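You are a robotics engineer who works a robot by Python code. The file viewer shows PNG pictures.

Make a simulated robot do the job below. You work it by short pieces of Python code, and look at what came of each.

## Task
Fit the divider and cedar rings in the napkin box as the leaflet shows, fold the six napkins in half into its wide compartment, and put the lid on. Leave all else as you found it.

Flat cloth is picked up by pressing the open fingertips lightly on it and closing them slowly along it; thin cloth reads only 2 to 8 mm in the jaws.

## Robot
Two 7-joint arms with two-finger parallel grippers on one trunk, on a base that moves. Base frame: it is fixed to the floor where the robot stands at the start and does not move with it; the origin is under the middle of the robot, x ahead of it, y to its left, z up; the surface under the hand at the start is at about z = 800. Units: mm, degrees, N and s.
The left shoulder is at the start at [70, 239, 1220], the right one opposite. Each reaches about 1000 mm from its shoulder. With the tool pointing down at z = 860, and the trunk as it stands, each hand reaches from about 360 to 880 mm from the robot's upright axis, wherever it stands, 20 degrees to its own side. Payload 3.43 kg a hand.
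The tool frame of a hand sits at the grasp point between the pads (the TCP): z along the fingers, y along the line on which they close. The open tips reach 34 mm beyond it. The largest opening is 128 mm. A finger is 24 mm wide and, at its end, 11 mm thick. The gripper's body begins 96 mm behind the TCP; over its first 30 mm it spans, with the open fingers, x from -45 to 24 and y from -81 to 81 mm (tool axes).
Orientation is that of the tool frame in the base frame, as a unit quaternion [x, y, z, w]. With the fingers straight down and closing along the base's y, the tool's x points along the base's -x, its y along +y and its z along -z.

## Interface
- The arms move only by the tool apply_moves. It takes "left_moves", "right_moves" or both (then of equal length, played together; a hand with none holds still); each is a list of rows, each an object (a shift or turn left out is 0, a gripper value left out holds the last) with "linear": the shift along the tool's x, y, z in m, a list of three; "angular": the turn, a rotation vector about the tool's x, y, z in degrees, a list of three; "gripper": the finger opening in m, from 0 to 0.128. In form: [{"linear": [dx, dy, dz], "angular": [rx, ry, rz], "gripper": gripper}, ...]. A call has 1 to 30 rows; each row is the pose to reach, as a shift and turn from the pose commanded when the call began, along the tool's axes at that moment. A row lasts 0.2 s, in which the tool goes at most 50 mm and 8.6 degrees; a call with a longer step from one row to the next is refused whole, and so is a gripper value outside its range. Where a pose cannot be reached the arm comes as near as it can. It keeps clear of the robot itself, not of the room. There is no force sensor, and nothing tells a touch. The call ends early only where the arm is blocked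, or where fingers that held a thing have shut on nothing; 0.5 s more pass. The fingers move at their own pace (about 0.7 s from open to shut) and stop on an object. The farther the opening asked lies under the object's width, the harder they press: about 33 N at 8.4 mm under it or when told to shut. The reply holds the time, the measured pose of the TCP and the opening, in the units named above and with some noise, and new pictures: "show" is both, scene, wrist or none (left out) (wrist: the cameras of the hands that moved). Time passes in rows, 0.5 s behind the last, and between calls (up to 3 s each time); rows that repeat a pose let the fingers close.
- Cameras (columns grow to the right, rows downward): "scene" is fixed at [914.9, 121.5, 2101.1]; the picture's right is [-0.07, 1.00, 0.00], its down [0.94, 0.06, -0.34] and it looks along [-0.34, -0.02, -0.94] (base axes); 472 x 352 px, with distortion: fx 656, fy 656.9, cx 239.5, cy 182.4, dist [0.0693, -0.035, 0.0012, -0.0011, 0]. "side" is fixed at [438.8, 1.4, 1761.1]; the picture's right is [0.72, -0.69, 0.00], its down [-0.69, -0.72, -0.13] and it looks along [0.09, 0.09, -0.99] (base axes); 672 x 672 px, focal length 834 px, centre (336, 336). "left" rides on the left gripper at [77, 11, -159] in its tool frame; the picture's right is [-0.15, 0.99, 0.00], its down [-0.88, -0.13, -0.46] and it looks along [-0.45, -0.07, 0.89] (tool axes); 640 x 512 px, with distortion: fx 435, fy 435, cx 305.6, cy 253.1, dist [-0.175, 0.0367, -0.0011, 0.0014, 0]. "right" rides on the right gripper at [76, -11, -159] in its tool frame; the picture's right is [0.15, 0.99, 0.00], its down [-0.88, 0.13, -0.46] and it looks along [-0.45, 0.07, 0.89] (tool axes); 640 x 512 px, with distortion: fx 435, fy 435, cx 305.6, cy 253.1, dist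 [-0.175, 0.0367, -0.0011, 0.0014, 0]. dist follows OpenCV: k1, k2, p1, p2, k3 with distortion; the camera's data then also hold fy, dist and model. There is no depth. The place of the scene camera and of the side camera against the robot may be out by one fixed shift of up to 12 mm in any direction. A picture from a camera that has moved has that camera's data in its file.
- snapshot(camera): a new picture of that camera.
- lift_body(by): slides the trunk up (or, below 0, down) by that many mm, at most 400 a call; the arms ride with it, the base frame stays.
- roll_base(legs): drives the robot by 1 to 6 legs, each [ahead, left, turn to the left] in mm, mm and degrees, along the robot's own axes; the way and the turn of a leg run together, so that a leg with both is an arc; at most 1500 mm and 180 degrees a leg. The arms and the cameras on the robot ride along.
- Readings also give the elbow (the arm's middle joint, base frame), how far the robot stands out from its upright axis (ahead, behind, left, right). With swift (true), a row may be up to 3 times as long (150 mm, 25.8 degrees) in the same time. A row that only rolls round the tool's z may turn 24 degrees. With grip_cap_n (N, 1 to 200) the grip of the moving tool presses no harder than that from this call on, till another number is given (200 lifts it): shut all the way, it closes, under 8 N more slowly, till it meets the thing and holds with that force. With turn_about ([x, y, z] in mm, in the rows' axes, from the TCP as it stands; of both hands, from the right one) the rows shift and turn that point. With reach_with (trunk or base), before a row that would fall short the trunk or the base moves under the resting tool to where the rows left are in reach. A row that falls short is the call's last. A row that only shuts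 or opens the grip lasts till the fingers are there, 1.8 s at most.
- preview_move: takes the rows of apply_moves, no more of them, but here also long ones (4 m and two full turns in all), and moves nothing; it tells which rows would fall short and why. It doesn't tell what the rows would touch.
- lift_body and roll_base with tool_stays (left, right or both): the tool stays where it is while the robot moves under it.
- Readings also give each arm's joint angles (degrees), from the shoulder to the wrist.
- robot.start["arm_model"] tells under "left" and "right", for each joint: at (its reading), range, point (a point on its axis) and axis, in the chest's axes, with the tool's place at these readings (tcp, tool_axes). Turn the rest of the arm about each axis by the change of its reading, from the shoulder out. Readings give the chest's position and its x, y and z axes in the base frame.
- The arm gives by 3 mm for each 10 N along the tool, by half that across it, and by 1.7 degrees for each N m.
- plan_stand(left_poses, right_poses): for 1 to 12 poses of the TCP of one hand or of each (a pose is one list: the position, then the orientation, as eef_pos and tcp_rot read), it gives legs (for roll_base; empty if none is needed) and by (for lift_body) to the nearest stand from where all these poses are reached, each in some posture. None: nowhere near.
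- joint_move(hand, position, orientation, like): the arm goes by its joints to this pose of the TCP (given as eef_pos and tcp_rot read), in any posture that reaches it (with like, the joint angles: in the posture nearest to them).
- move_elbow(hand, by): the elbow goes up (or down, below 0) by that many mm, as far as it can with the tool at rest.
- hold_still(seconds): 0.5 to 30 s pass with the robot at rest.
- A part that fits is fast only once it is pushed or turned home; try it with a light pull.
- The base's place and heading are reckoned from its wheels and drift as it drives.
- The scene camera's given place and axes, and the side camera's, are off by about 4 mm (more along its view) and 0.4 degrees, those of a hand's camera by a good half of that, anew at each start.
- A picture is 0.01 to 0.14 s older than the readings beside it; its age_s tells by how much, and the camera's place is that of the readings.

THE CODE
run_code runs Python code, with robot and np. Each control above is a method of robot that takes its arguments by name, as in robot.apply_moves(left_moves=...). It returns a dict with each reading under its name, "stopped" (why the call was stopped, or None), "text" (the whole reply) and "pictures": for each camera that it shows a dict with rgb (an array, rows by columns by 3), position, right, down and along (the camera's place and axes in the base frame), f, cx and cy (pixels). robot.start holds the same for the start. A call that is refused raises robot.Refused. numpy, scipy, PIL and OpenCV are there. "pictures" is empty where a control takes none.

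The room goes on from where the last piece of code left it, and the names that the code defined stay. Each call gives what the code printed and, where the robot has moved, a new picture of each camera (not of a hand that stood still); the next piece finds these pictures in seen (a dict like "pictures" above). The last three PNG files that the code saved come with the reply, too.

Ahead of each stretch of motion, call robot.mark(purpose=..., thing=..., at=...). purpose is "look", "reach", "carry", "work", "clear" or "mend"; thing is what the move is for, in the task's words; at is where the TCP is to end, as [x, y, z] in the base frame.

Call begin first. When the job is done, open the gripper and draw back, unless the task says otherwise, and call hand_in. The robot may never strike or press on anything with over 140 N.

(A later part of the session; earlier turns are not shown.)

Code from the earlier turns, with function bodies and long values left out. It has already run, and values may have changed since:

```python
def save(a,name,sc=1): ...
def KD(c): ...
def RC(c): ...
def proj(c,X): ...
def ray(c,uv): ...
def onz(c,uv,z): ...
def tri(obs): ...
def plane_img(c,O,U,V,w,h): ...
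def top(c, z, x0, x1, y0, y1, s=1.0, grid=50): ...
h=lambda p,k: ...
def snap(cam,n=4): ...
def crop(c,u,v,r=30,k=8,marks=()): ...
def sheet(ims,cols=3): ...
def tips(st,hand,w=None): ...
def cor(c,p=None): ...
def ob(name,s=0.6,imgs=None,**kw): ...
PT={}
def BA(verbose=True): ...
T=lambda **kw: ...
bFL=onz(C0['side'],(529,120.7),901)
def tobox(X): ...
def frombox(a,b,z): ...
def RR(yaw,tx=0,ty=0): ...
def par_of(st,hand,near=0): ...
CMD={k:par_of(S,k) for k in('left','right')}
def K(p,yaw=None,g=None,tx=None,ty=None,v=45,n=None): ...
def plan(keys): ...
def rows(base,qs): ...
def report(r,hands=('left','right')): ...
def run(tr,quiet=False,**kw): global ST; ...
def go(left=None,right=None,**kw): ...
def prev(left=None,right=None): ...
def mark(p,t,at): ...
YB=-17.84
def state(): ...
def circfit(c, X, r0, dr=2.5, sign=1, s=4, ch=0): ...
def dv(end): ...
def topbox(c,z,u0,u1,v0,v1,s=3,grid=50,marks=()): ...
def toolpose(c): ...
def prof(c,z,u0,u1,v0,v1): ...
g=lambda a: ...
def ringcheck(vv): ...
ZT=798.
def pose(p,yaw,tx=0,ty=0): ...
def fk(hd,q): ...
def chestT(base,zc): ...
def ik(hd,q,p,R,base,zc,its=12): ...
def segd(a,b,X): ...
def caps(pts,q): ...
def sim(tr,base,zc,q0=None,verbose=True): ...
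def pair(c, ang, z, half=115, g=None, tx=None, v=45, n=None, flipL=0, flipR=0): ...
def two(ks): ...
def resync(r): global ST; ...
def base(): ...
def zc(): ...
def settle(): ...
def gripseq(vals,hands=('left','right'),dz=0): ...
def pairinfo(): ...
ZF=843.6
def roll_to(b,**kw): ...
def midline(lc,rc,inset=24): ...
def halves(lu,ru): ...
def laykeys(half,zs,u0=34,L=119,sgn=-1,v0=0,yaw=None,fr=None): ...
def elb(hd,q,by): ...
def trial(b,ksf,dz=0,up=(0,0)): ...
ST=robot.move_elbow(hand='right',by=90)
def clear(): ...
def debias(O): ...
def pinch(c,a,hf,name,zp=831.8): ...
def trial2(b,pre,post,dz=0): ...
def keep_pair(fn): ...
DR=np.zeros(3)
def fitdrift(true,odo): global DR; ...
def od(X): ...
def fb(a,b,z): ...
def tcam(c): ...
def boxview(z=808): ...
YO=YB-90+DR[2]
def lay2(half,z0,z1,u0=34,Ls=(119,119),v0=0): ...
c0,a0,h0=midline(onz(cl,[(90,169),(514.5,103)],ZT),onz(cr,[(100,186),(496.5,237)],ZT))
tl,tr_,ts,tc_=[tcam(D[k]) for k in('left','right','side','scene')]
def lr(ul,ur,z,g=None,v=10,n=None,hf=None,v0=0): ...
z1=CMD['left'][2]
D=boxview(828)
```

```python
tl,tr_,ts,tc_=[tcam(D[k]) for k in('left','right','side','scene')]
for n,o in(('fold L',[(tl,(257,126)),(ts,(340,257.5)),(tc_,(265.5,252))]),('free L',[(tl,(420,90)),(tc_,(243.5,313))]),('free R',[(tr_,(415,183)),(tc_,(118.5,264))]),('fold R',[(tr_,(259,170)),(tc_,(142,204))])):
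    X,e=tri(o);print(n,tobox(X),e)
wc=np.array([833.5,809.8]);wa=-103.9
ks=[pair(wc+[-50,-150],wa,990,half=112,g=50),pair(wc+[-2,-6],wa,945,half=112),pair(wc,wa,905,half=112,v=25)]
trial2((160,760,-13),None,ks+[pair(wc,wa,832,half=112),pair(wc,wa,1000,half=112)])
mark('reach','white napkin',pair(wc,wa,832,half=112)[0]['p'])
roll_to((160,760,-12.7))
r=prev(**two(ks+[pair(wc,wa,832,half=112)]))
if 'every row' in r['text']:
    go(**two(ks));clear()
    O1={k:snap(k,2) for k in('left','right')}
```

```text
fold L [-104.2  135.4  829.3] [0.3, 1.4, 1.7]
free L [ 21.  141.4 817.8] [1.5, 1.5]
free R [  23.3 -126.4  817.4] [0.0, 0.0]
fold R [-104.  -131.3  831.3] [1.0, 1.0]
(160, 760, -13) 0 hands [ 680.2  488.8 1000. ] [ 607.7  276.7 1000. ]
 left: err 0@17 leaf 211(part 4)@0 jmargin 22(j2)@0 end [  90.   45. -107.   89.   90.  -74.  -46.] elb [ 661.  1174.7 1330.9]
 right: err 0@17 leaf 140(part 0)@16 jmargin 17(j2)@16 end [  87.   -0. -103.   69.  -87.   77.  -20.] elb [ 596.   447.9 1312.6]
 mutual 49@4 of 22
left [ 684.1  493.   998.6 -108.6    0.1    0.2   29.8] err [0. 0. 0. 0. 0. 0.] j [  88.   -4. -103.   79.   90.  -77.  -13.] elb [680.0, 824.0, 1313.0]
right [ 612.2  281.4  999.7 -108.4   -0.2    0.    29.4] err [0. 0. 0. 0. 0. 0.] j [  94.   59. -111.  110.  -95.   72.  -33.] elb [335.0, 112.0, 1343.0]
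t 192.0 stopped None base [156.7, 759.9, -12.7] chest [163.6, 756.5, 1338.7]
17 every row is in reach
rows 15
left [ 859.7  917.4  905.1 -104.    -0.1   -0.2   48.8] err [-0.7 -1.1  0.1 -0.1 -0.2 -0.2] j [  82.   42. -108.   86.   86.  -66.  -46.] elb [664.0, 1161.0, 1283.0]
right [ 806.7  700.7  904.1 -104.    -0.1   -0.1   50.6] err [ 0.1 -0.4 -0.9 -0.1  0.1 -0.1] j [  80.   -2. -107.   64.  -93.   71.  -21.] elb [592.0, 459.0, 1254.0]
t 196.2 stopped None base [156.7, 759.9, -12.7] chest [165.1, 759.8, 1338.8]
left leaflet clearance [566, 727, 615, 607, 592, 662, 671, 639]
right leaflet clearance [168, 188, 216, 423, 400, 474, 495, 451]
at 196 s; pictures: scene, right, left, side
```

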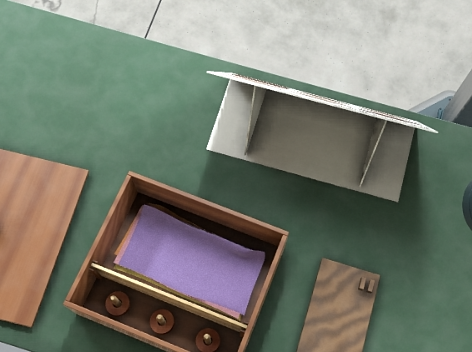

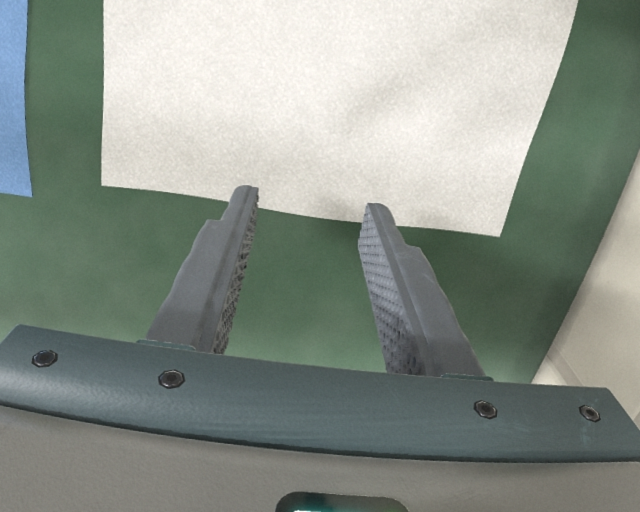

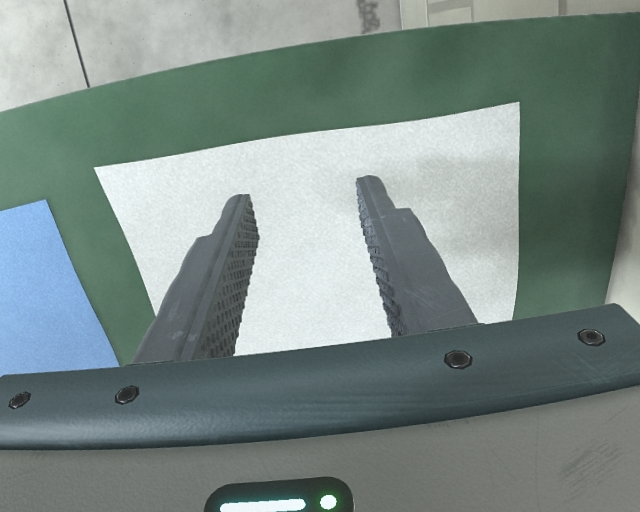

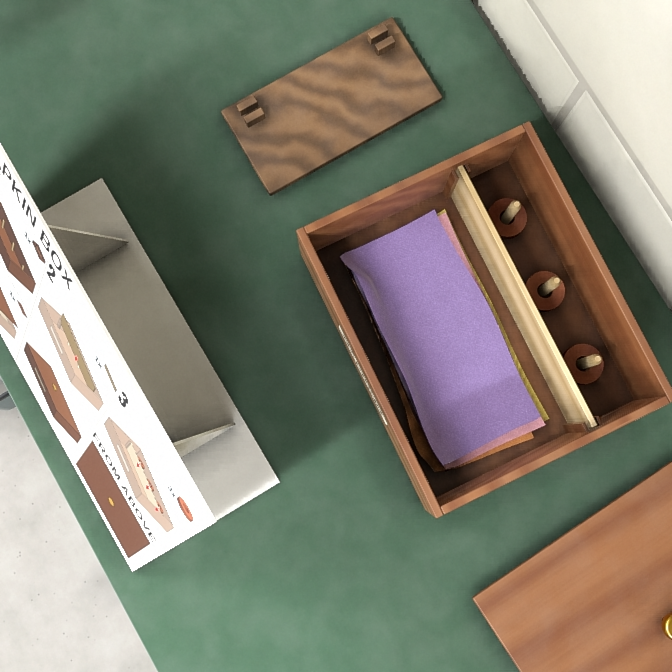

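```python
debias(O1)
cl,cr=cor(O1['left']),cor(O1['right'])
BL2=[onz(cl,(46.5,198.5),ZT),onz(cr,(32,197),ZT)];print('blue FL FR',BL2)
c0,a0,h0=midline(onz(cl,[(93.5,167),(519.5,101)],ZT),onz(cr,[(101.5,185),(499.5,236.5)],ZT));print(c0,a0,h0)
pinch(c0,a0,h0,'white napkin')
```

```text
left bias [-1.5 -0.1  0.1 -0.1 -0.3 -0.2]
right bias [ 0.1 -1.3 -0.8 -0.1 -0.  -0.2]
blue FL FR [array([687.8, 969.5, 798. ]), array([615.4, 706.1, 798. ])]
corners [[733.0, 973.0], [997.0, 908.0]] [[670.0, 707.0], [935.0, 642.0]] sides 272.8 272.2 272.4
[833.7 807.8] -103.17247933607241 112.42439427615352
rows 7
left [ 860.5  916.2  834.8 -103.1    0.1    0.1   48.6] err [ 1.2 -1.   3.   0.1  0.1  0.1] j [  76.   38. -110.   78.   84.  -60.  -47.] elb [667.0, 1138.0, 1243.0]
right [ 808.   698.4  835.5 -103.     0.1    0.2   50.6] err [-0.1  0.1  3.1  0.2  0.1  0.2] j [  74.   -4. -108.   55.  -95.   67.  -27.] elb [582.0, 480.0, 1208.0]
t 197.9 stopped None base [156.7, 759.9, -12.7] chest [163.3, 760.0, 1338.7]
rows 8
left [ 860.9  916.1  834.9 -103.1   -0.1    0.1    1.9] err [ 1.6 -1.1  3.1  0.1 -0.1  0.1] j [  76.   38. -110.   78.   84.  -60.  -47.] elb [667.0, 1138.0, 1243.0]
right [ 808.2  699.5  835.5 -103.     0.1   -0.2    1.9] err [ 0.1  1.2  3.1  0.2  0.1 -0.2] j [  73.   -5. -108.   55.  -94.   67.  -27.] elb [582.0, 484.0, 1208.0]
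t 200.3 stopped None base [156.7, 759.9, -12.7] chest [163.2, 759.8, 1338.5]
left leaflet clearance [566, 696, 611, 603, 599, 662, 668, 661]
right leaflet clearance [140, 154, 182, 422, 412, 478, 493, 483]
at 200 s; pictures: scene, right, left, side
```

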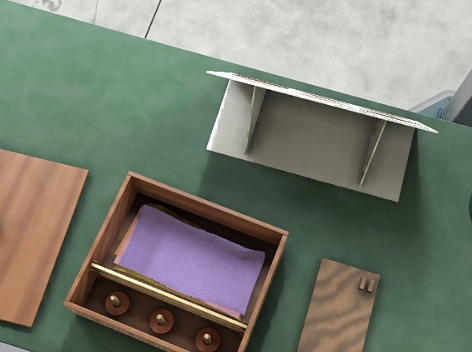

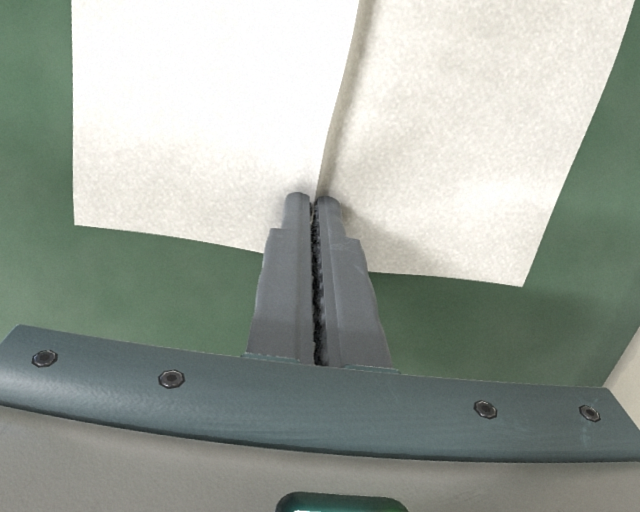

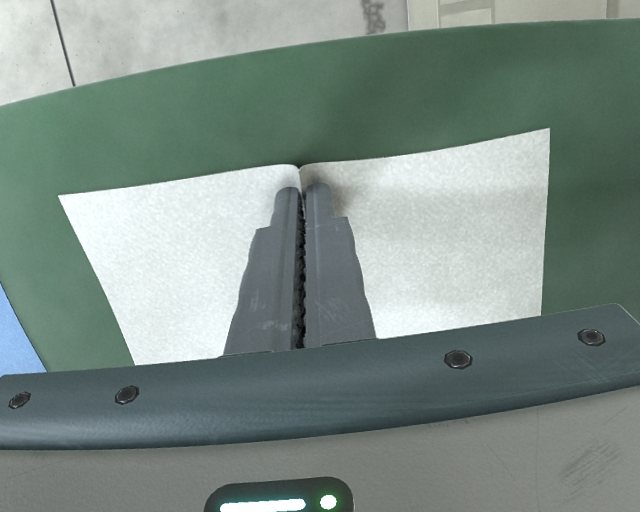

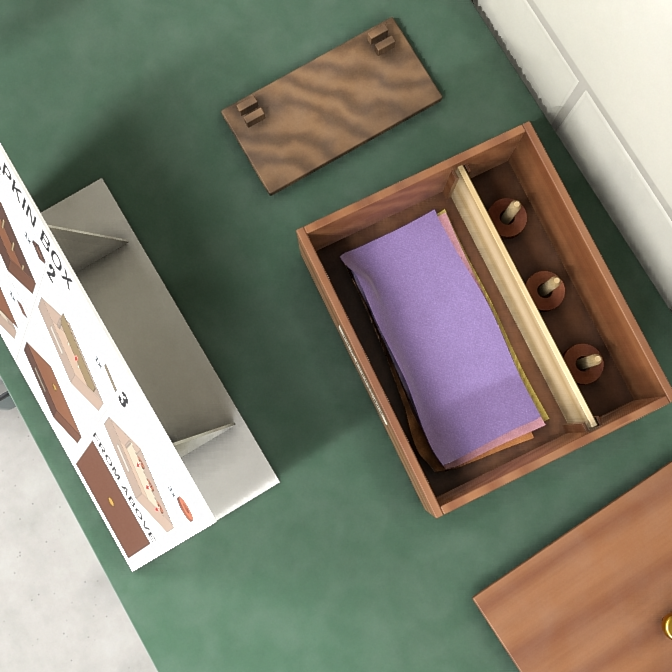

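```python
halves([(58,195),(550,127.5)],[(74.5,224.5),(523,286.5)])
mark('work','white napkin',[*CMD['left'][:2],1000])
go(**two([pair(c0,a0,845,half=h0,v=7),pair(c0,a0,880,half=h0,v=15),pair(c0,a0,960,half=h0,v=26),pair(c0+[-20,-50],a0-2,1040,half=h0,v=32),pair([785,630],-108,1082,half=h0,v=35)]))
if min(ST['left_width'],ST['right_width'])>1 and not ST['stopped']:
    mark('carry','white napkin',fb(-84,h0,878))
    keep_pair(lambda:roll_to((72,365,-12.7)))
    W2={k:snap(k,2) for k in('left','right')}
```

```text
left [[26.4, -121.2], [23.3, 118.7]]
right [[-22.2, -119.7], [-24.7, 123.1]]
rows 17
left [ 821.3  734.  1081.9 -107.7    0.3    0.2    1.9] err [ 1.6 -2.9 -0.1  0.3  0.3  0.2] j [  96.   27. -102.   90.   95.  -81.  -32.] elb [702.0, 1048.0, 1375.0]
right [ 750.   521.7 1082.1 -108.    -0.    -0.2    1.9] err [-0.3 -1.4  0.1  0.  -0.  -0.2] j [  96.   26. -102.   95.  -85.   80.  -17.] elb [527.0, 270.0, 1378.0]
t 204.8 stopped None base [156.7, 759.9, -12.7] chest [164.8, 757.7, 1339.5]
left [ 733.4  339.6 1081.4 -107.8    0.3    0.2    1.9] err [ 0.  0.  0. -0.  0. -0.] j [  96.   27. -102.   90.   95.  -80.  -32.] elb [615.0, 655.0, 1374.0]
right [ 661.4  127.  1082.  -108.1    0.     0.     1.9] err [0. 0. 0. 0. 0. 0.] j [  96.   26. -102.   95.  -85.   80.  -17.] elb [438.0, -124.0, 1378.0]
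t 207.8 stopped None base [74.8, 367.8, -13.0] chest [76.9, 364.7, 1339.5]
pair before/after 224.8 224.5
at 208 s; pictures: scene, right, left, side
```

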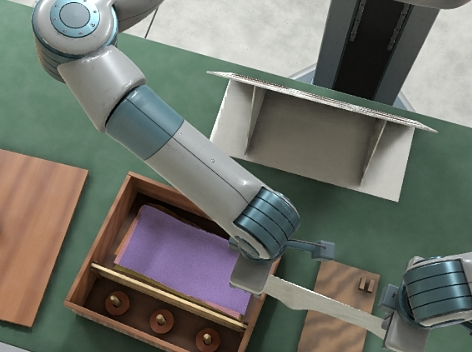

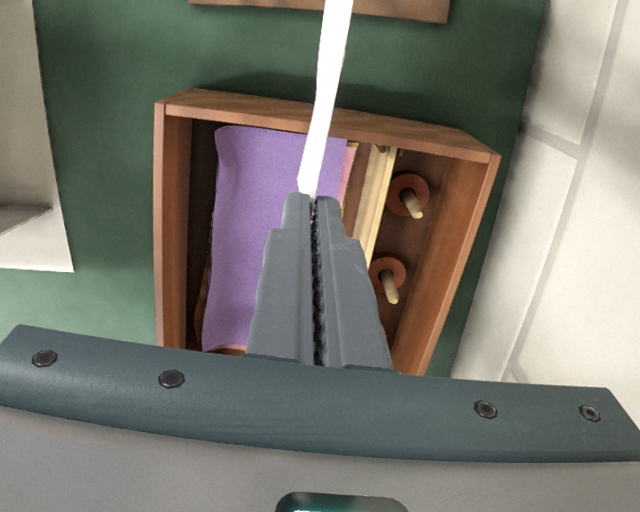

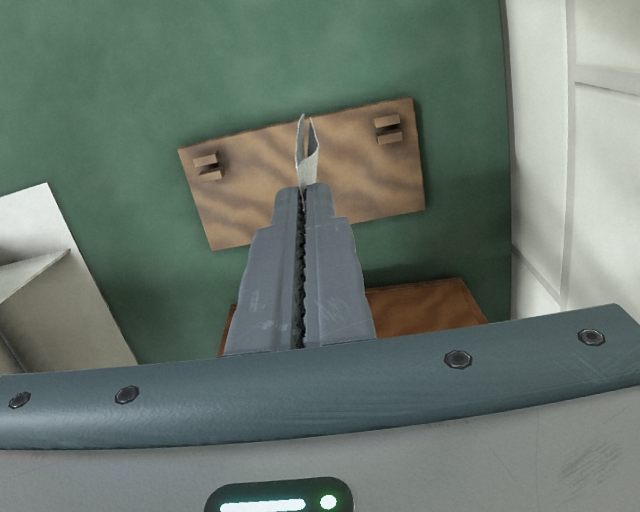

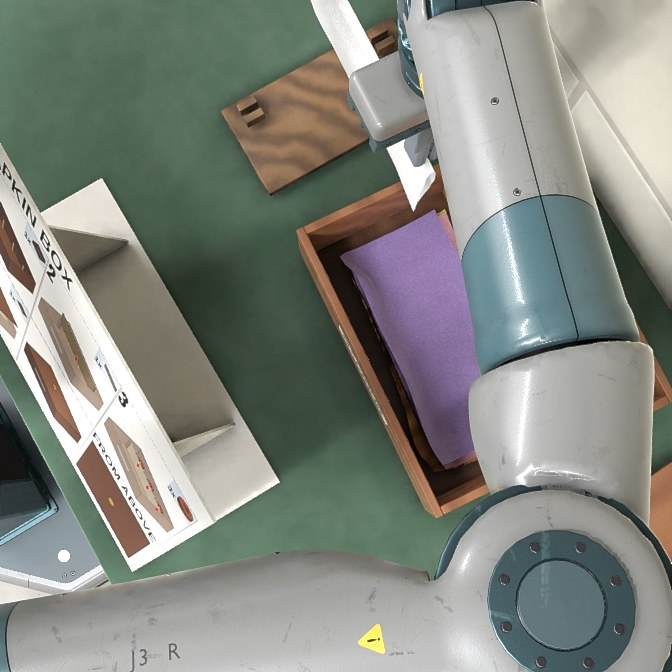

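```python
cl,cr=cor(W2['left']),cor(W2['right'])
fitdrift([PT['bNLo'],bFL,PT['leafb'],[443.5,425.4,0]],[*onz(cr,[(155,102),(501,155)],901.4),onz(cr,(73,273),799),onz(cl,(47,182.5),799)])
YO=YB-90+DR[2]
go(**two([pair(fb(20,30,0),YO,1080,half=h0,v=35,tx=0),pair(fb(27,0,0),YO,1058,half=h0,v=20),pair(fb(37,0,0),YO,996,half=h0,v=22)]));D=boxview(820)
```

```text
drift [-6.75, -9.42, -0.72] res [-0.1 -0.1  0.5 -1.3  1.   0.7 -1.4  0.6]
rows 12
left [ 702.7   76.2  996.2 -108.7   -0.1   -0.1    1.9] err [ 0.1  0.7  0.2 -0.2 -0.1 -0.1] j [  85.  -10. -102.   50.   93.  -78.  -35.] elb [572.0, 388.0, 1300.0]
right [ 631.4 -136.3  996.2 -108.6   -0.2   -0.1    1.9] err [ 0.4  1.4  0.2  0.  -0.2 -0.1] j [  89.   48. -105.   87.  -90.   74.  -46.] elb [319.0, -242.0, 1327.0]
t 211.9 stopped None base [74.8, 367.8, -13.0] chest [76.4, 363.2, 1340.4]
at 212 s; pictures: scene, right, left, side, a.png
```

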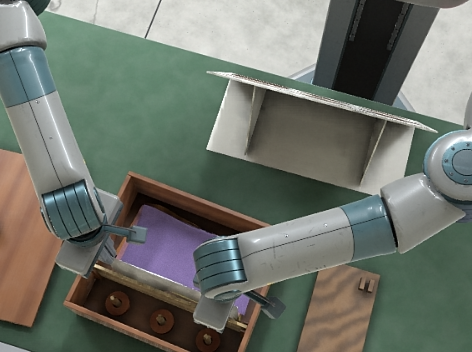

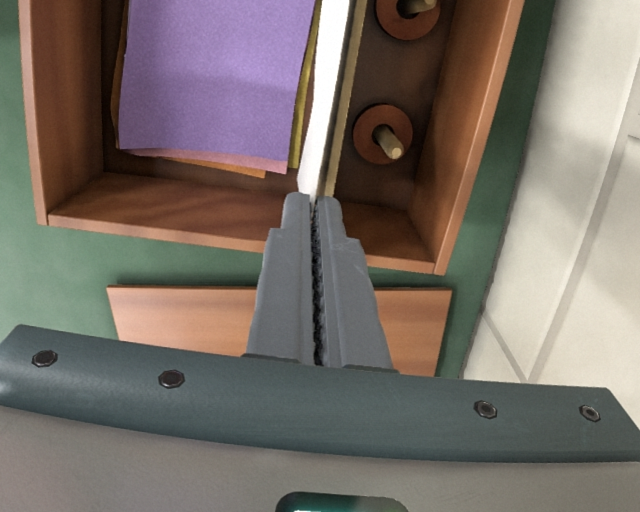

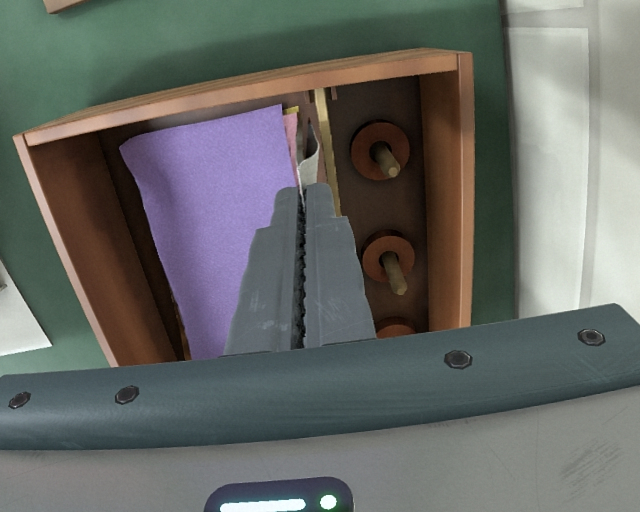

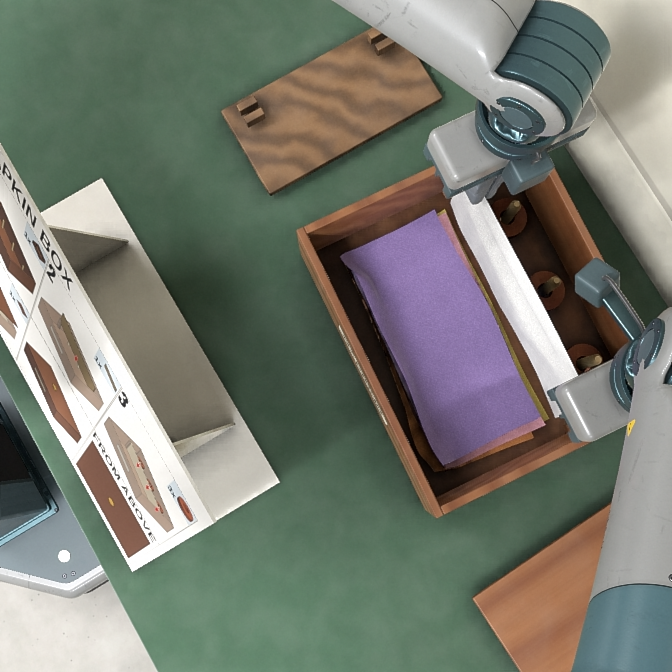

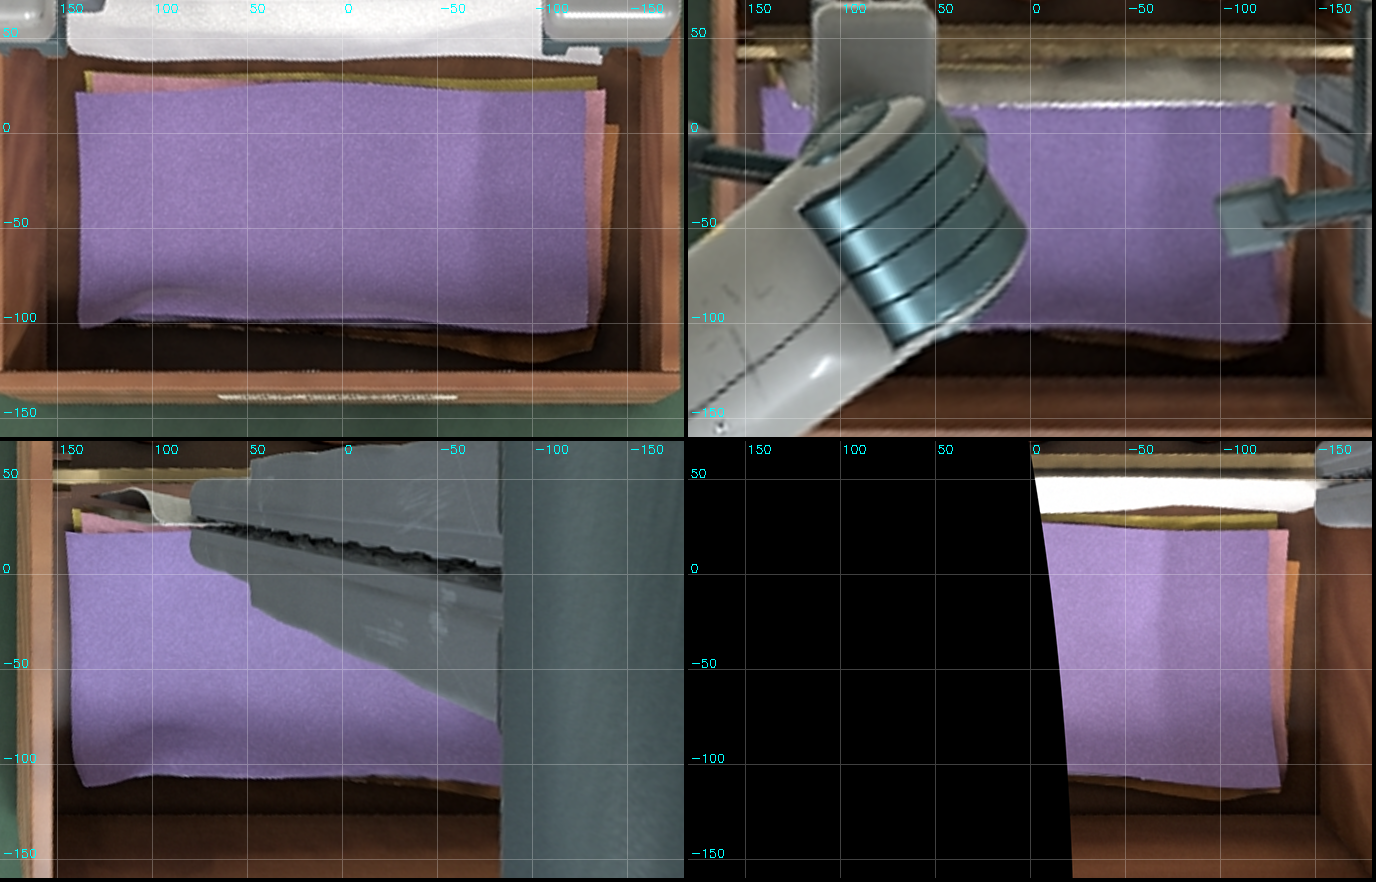

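```python
def lay2(half,z0,z1,u0=34,Ls=(119,119),v0=0):
    ks=[]
    for i in range(8):
        kk=[]
        for L,sg in zip(Ls,(1,-1)):
            s,hh=[(0,L+1),(17,L-9),(37,L-27),(58,L-47),(79,L-68),(100,L-89),(L-5,16),(L+3,9)][i]
            kk.append(K(fb(u0-s,v0+sg*half,z0+(z1-z0)*s/L+hh),YO,v=17))
        ks.append(tuple(kk))
    return ks
mark('work','white napkin',fb(-87,h0,880))
go(**two(lay2(h0,ZF+6,ZF+28,36,(120,121),v0=-1)));D=boxview(826)
```

```text
rows 15
left [ 584.1  114.9  880.8 -108.7   -0.2    0.     1.9] err [-0.6  0.9 -0.4 -0.2 -0.2  0. ] j [  79.   -4. -111.   76.   83.  -68.  -12.] elb [584.0, 431.0, 1248.0]
right [ 511.5  -96.9  880.8 -108.6   -0.2    0.     1.9] err [-0.7  1.9 -0.3  0.  -0.2  0. ] j [  80.   55. -112.  106. -105.   63.  -29.] elb [266.0, -267.0, 1282.0]
t 215.4 stopped None base [74.8, 367.8, -13.0] chest [75.5, 363.3, 1338.9]
at 215 s; pictures: scene, right, left, side, a.png
```

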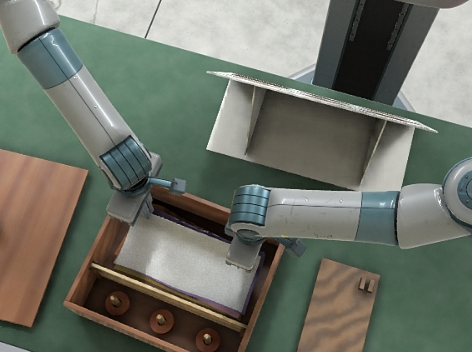

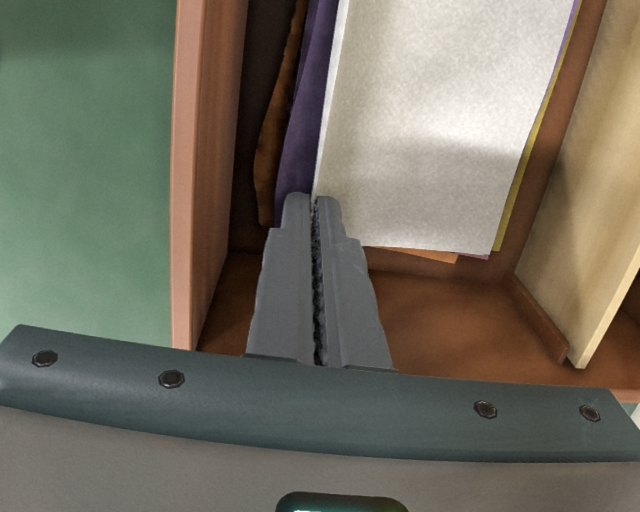

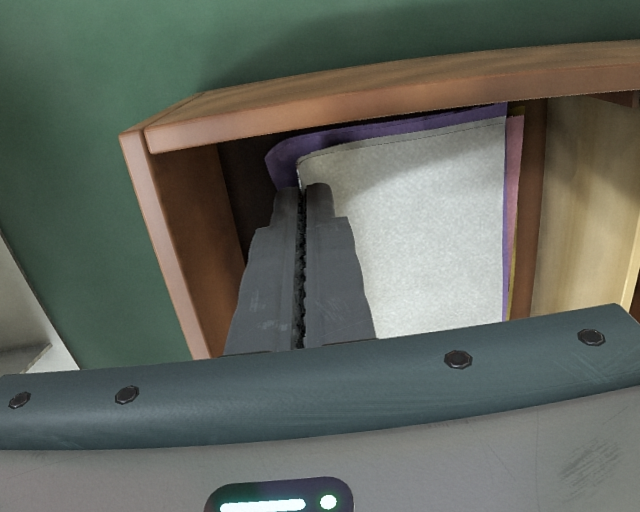

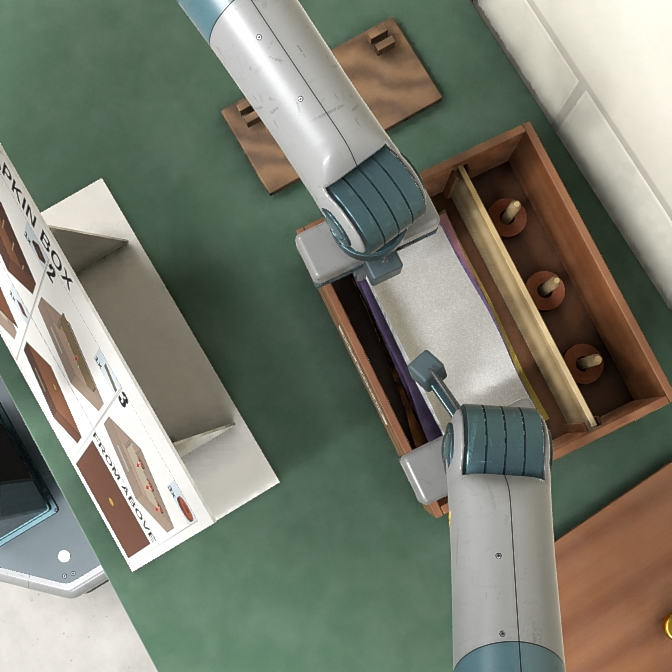

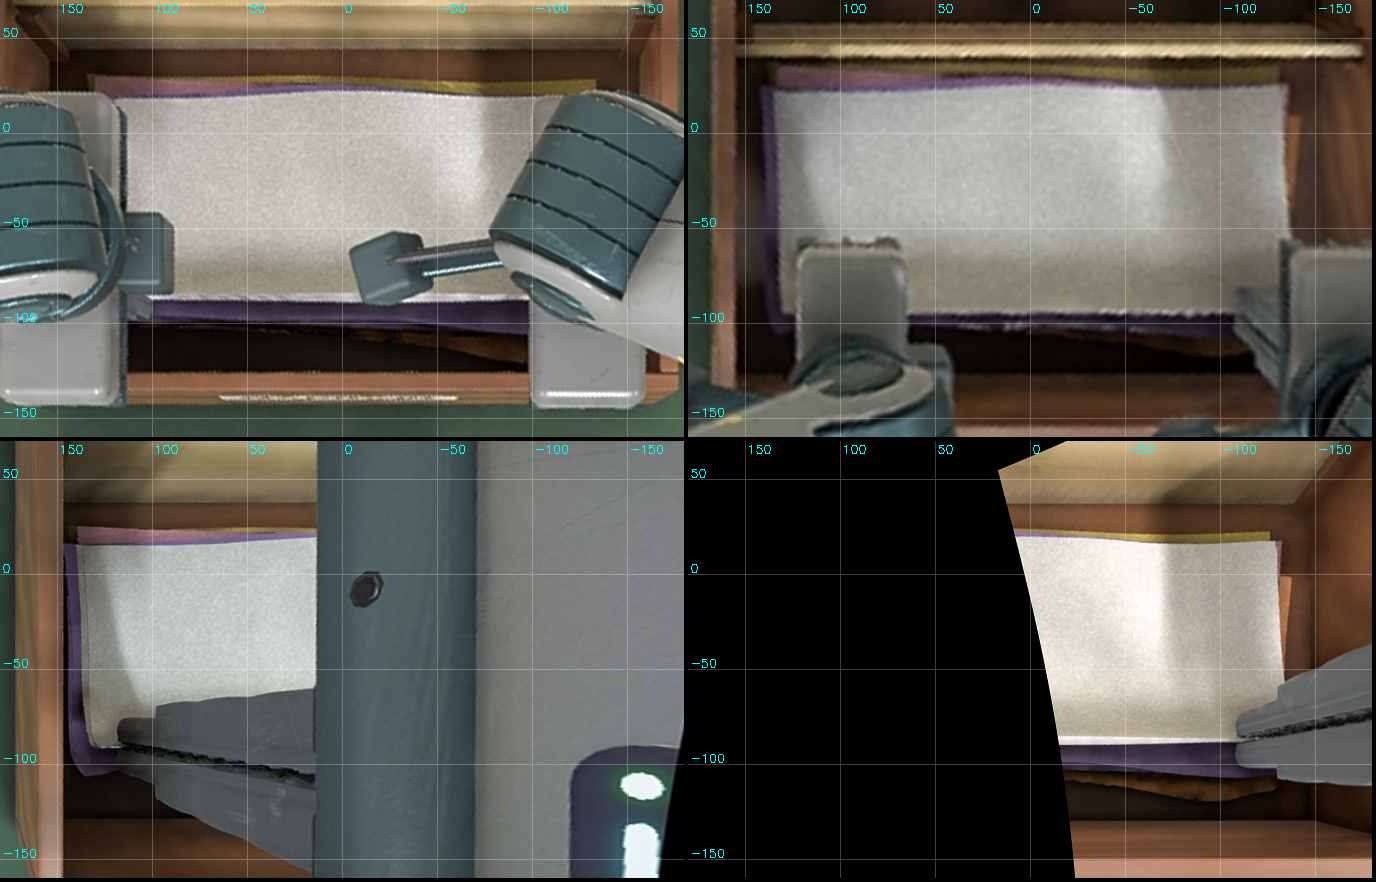

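```python
mark('clear','white napkin',fb(-70,h0,1000))
z1=CMD['left'][2]
go(**two([lr(-87,-88,z1,g=13,n=1,v0=-1),lr(-105,-105,z1+1,v=9,v0=-1),lr(-105,-105,z1+42,v=20,v0=-1),lr(-70,-70,1000,g=30,v=40,v0=-1)]))
D=boxview(830)
```

```text
rows 10
left [ 600.2  109.6 1000.7 -108.7   -0.2    0.    30.1] err [-0.6  1.   0.7 -0.2 -0.2  0. ] j [  89.   -2. -104.   81.   91.  -76.  -13.] elb [597.0, 442.0, 1321.0]
right [ 528.8 -103.2 1000.1 -108.6    0.2   -0.    30.1] err [-0.4  1.4  0.1  0.   0.2 -0. ] j [  92.   58. -108.  109.  -95.   74.  -32.] elb [254.0, -277.0, 1336.0]
t 218.4 stopped None base [74.8, 367.8, -13.0] chest [75.6, 363.2, 1338.8]
at 218 s; pictures: scene, right, left, side, a.png
```

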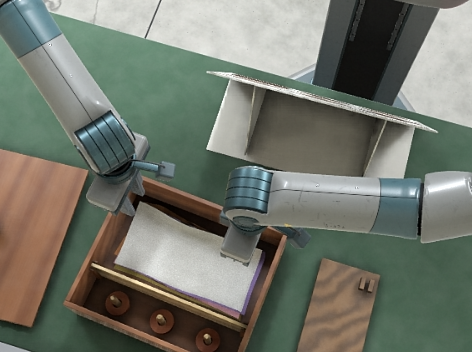

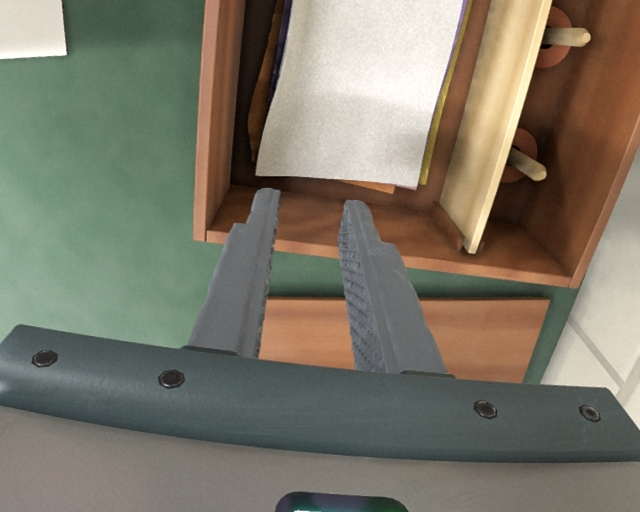

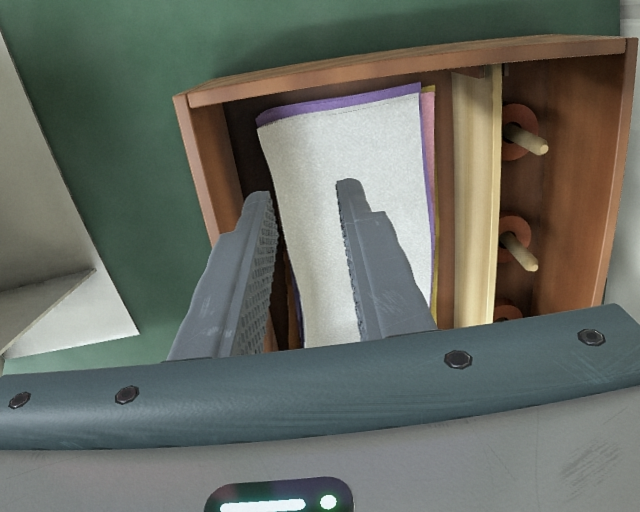

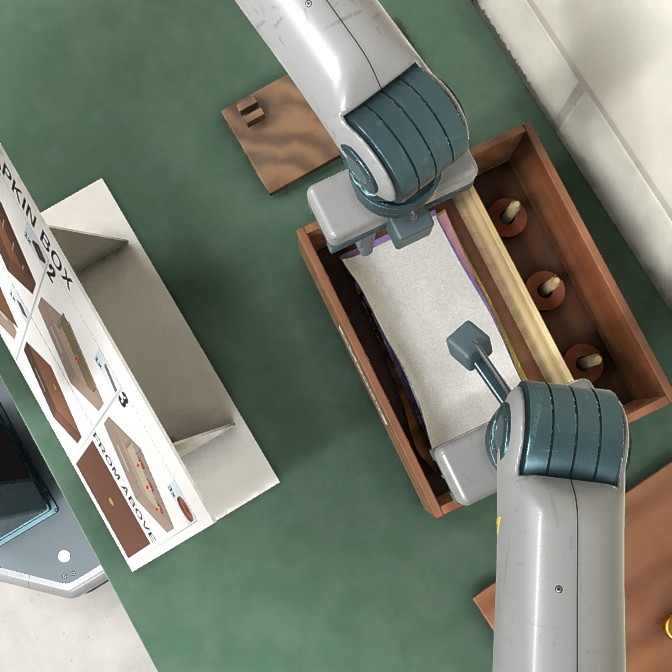

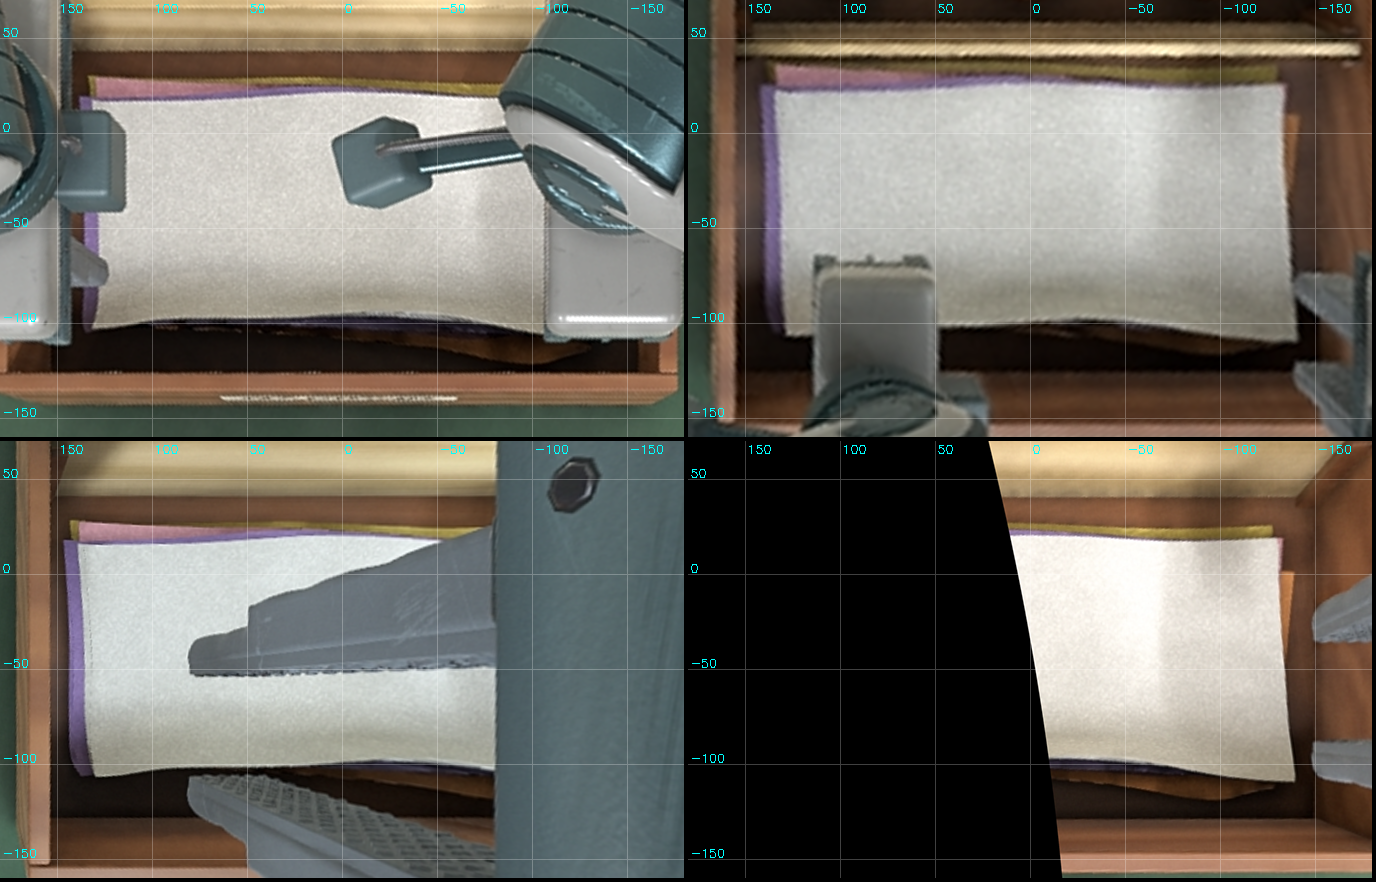

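```python
bc=np.array([520.5,873.8]);ba=-105.4
ks=[pair(bc+[0,-150],ba,990,half=112,g=50),pair(bc+[0,-6],ba,945,half=112),pair(bc,ba,905,half=112,v=25)]
trial2((30,790,-13),None,ks+[pair(bc,ba,832,half=112),pair(bc,ba,960,half=112),pair(bc+[60,-60],ba,1040,half=112),pair([680,630],-108,1082,half=112)])
```

```text
(30, 790, -13) 0 hands [ 556.   530.8 1000. ] [ 484.4  317.6 1000. ]
 left: err 0@16 leaf 129(part 4)@0 jmargin 20(j4)@19 end [  97.   21. -106.   81.   99.  -78.  -37.] elb [ 575.8 1037.9 1383.4]
 right: err 0@16 leaf 20(part 4)@2 jmargin 26(j2)@15 end [ 93.  26. -98.  87. -87.  83. -24.] elb [ 396.1  298.  1354.9]
 mutual 49@6 of 29
at 218 s; pictures: none, as the robot has not moved
```

```python
ks=[pair(bc+[70,-200],ba,1000,half=112,g=50),pair(bc+[5,-15],ba,950,half=112),pair(bc,ba,905,half=112,v=25)]
trial2((95,820,-13),None,ks+[pair(bc,ba,832,half=112),pair(bc,ba,960,half=112),pair(bc+[80,-50],ba,1040,half=112),pair([720,690],-108,1082,half=112)])
mark('reach','blue napkin',pair(bc,ba,832,half=112)[0]['p'])
roll_to((95,820,-13))
sim(plan(two(ks)),base(),zc())
r=prev(**two(ks+[pair(bc,ba,832,half=112)]))
if 'every row' in r['text']:
    go(**two(ks));clear()
    O1={k:snap(k,2) for k in('left','right')}
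```

```text
(95, 820, -13) 0 hands [ 621.   560.8 1000. ] [ 549.4  347.6 1000. ]
 left: err 0@20 leaf 193(part 4)@0 jmargin 10(j4)@18 end [  99.   26. -107.   90.   98.  -77.  -33.] elb [ 635.8 1105.1 1389.2]
 right: err 0@15 leaf 68(part 4)@1 jmargin 25(j4)@8 end [ 93.  25. -98.  93. -87.  83. -18.] elb [ 463.3  331.6 1358.3]
 mutual 49@4 of 27
left [ 623.2  555.4 1000.7 -109.1   -0.1   -0.1   30.1] err [0. 0. 0. 0. 0. 0.] j [  89.   -2. -104.   81.   90.  -76.  -12.] elb [622.0, 887.0, 1321.0]
right [ 550.3  343.2 1001.1 -109.     0.1   -0.1   30.1] err [0. 0. 0. 0. 0. 0.] j [  92.   58. -108.  110.  -95.   74.  -32.] elb [274.0, 170.0, 1336.0]
t 221.6 stopped None base [96.7, 816.3, -13.4] chest [100.1, 812.7, 1338.8]
 left: err 0@8 leaf 191(part 4)@0 jmargin 11(j4)@10 end [  84.   53. -121.  130.   62.  -66.   -8.] elb [ 562.2 1284.8 1290.9]
 right: err 0@7 leaf 70(part 4)@1 jmargin 25(j4)@8 end [  77.    8. -110.  114. -111.   76.   23.] elb [ 503.9  441.  1234.2]
 mutual 49@4 of 13
15 every row is in reach
rows 13
left [ 550.8  981.6  904.2 -105.4    0.     0.    49.1] err [ 0.6 -0.2 -0.8  0.   0.1  0. ] j [  83.   53. -120.  131.   61.  -67.   -7.] elb [562.0, 1286.0, 1288.0]
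right [ 491.8  765.5  905.  -105.7    0.1   -0.2   49. ] err [ 1.  -0.3  0.  -0.3  0.1 -0.2] j [  77.    8. -110.  115. -111.   76.   24.] elb [504.0, 440.0, 1234.0]
t 225.7 stopped None base [96.7, 816.3, -13.4] chest [100.4, 816.2, 1338.8]
left leaflet clearance [628, 820, 523, 511, 519, 568, 558, 555]
right leaflet clearance [131, 118, 142, 288, 295, 344, 335, 332]
at 226 s; pictures: scene, right, left, side
```

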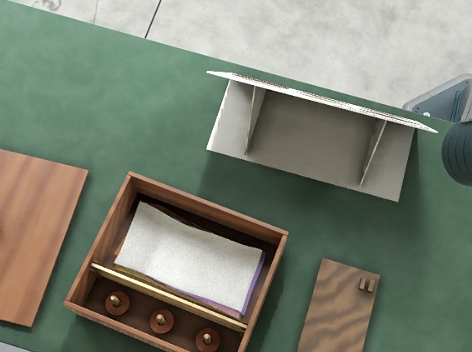

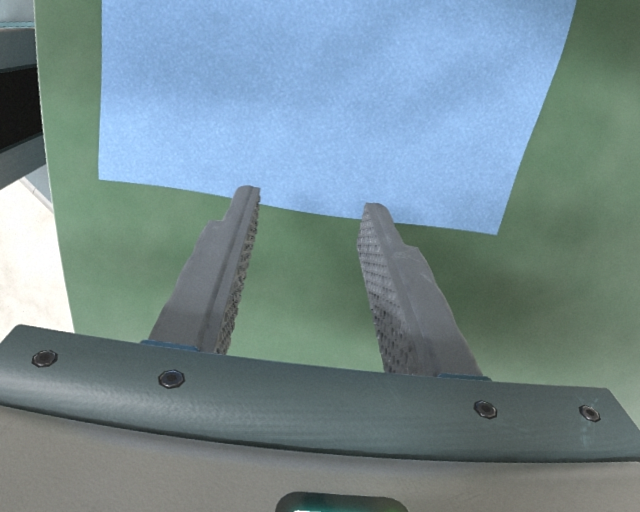

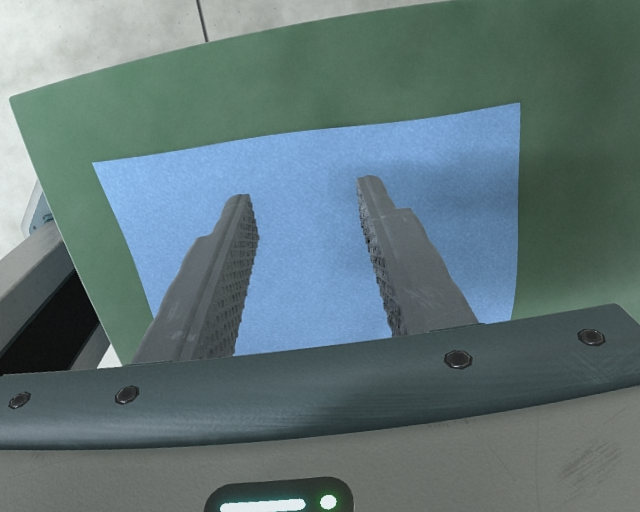

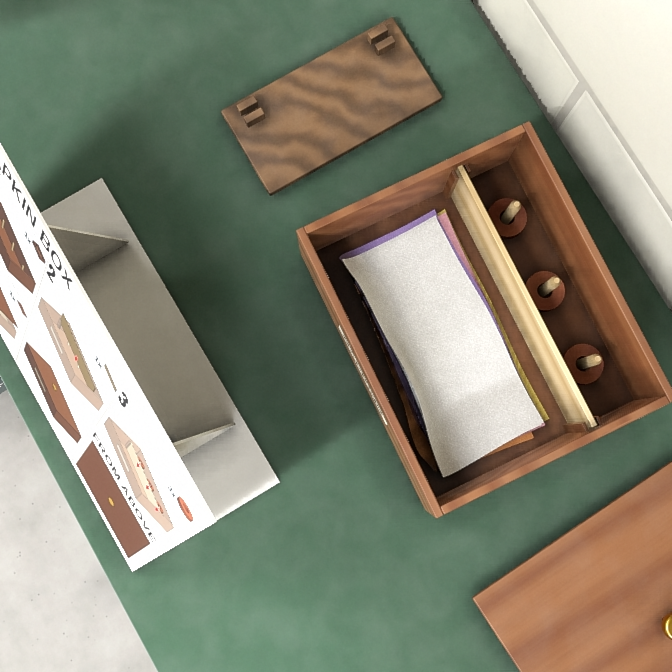

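```python
debias(O1)
cl,cr=cor(O1['left']),cor(O1['right'])
c0,a0,h0=midline(onz(cl,[(92.5,162.5),(520,102)],ZT),onz(cr,[(98.5,179.5),(497.5,234.5)],ZT));print(c0,a0,h0)
pinch(c0,a0,h0,'blue napkin')
```

```text
left bias [-0.1  1.  -0.9 -0.  -0.1  0. ]
right bias [ 1.1 -1.1  0.1 -0.3  0.1 -0.3]
corners [[427.0, 1044.0], [688.0, 969.0]] [[353.0, 780.0], [616.0, 705.0]] sides 273.7 271.2 273.2
[521.  874.5] -105.34751188060092 112.86937744346648
rows 7
left [ 551.3  981.3  835.  -105.5    0.     0.2   49.1] err [ 0.4 -2.1  3.2 -0.2  0.   0.2] j [  76.   50. -122.  124.   55.  -62.   -6.] elb [566.0, 1268.0, 1250.0]
right [ 491.   766.5  835.8 -105.2    0.     0.    49. ] err [-0.1  0.8  3.4  0.1  0.   0. ] j [  71.    8. -114.  108. -118.   73.   21.] elb [492.0, 448.0, 1188.0]
t 227.4 stopped None base [96.8, 816.3, -13.4] chest [98.9, 816.1, 1339.3]
STOPPED clock: 229.8
left_eef_pos: [551.1, 981.4, 835.2]
left_tcp_rot: [0.796, 0.605, -0.002, 0.0]
left_width: 29.4
left_joint angles: [75.8, 50.2, -122.2, 123.9, 54.7, -61.6, -6.5]
left_elbow: [566.0, 1270.0, 1249.0]
right_eef_pos: [491.2, 766.9, 836.0]
right_tcp_rot: [0.794, 0.607, 0.0, 0.0]
right_width: 28.8
right_joint angles: [71.1, 7.5, -113.8, 108.8, -117.6, 72.8, 21.3]
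right_elbow: [492.0, 448.0, 1188.0]
left joints allow a turn about the tool's z of: [180.0, -230.0]
right joints allow a turn about the tool's z of: [190.0, -210.0]
trunk travel left (down, up): [-819.0, 121.0]
robot x, y, heading: [96.8, 816.3, -13.4]
stands out: [560.0, 300.0, 630.0, 340.0]
chest position: [100.4, 816.5, 1338.5]
chest axes: [[0.9727, -0.232, -0.0038], [0.232, 0.9727, -0.0015], [0.004, 0.0006, 1.0]]
stopped in row 4 (right hand): the held thing left the tool; the commanded pose is now the measured one
rows 8
left [ 551.1  981.4  835.2 -105.5    0.1   -0.2   29.4] err [0. 0. 0. 0. 0. 0.] j [  76.   50. -122.  124.   55.  -62.   -6.] elb [566.0, 1270.0, 1249.0]
right [ 491.2  766.9  836.  -105.2    0.     0.    28.8] err [0. 0. 0. 0. 0. 0.] j [  71.    8. -114.  109. -118.   73.   21.] elb [492.0, 448.0, 1188.0]
t 229.8 stopped stopped in row 4 (right hand): the held thing left the tool; the commanded pose is now the measured one base [96.8, 816.3, -13.4] chest [100.4, 816.5, 1338.5]
left leaflet clearance [627, 796, 519, 511, 521, 570, 561, 560]
right leaflet clearance [89, 74, 99, 288, 298, 347, 341, 339]
at 230 s; pictures: scene, right, left, side
```

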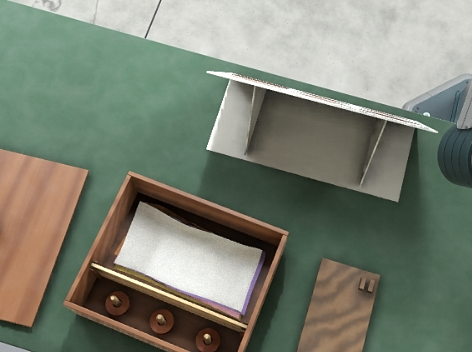

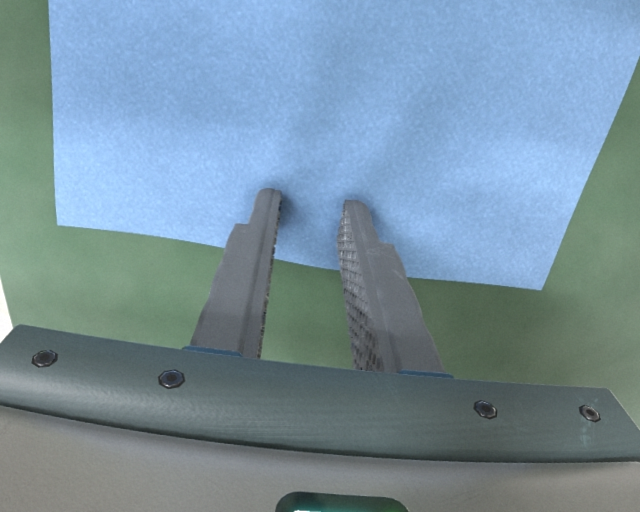

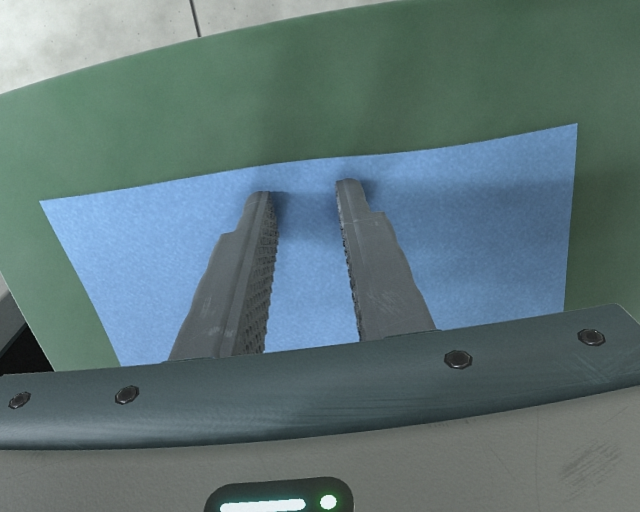

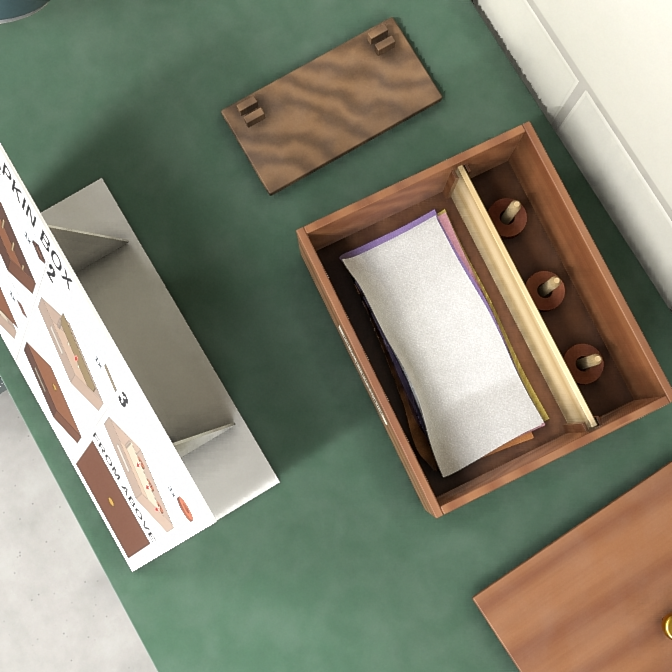

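```python
for hd in CMD: CMD[hd][6]=29
mark('work','blue napkin',CMD['left'][:3])
gripseq([29,29,25,20,15,0],dz=-3.0)
```

```text
rows 6
left [ 550.6  981.   835.  -105.5   -0.    -0.2    1.6] err [-0.5 -0.4  2.8  0.  -0.2  0. ] j [  76.   50. -122.  124.   55.  -62.   -7.] elb [565.0, 1270.0, 1249.0]
right [ 491.9  767.8  835.8 -105.1    0.1   -0.1    1.9] err [ 0.7  0.9  2.8  0.1  0.1 -0.1] j [  71.    7. -114.  108. -117.   73.   21.] elb [492.0, 449.0, 1188.0]
t 231.5 stopped None base [96.8, 816.3, -13.4] chest [99.0, 816.2, 1338.9]
at 232 s; pictures: scene, right, left, side
```

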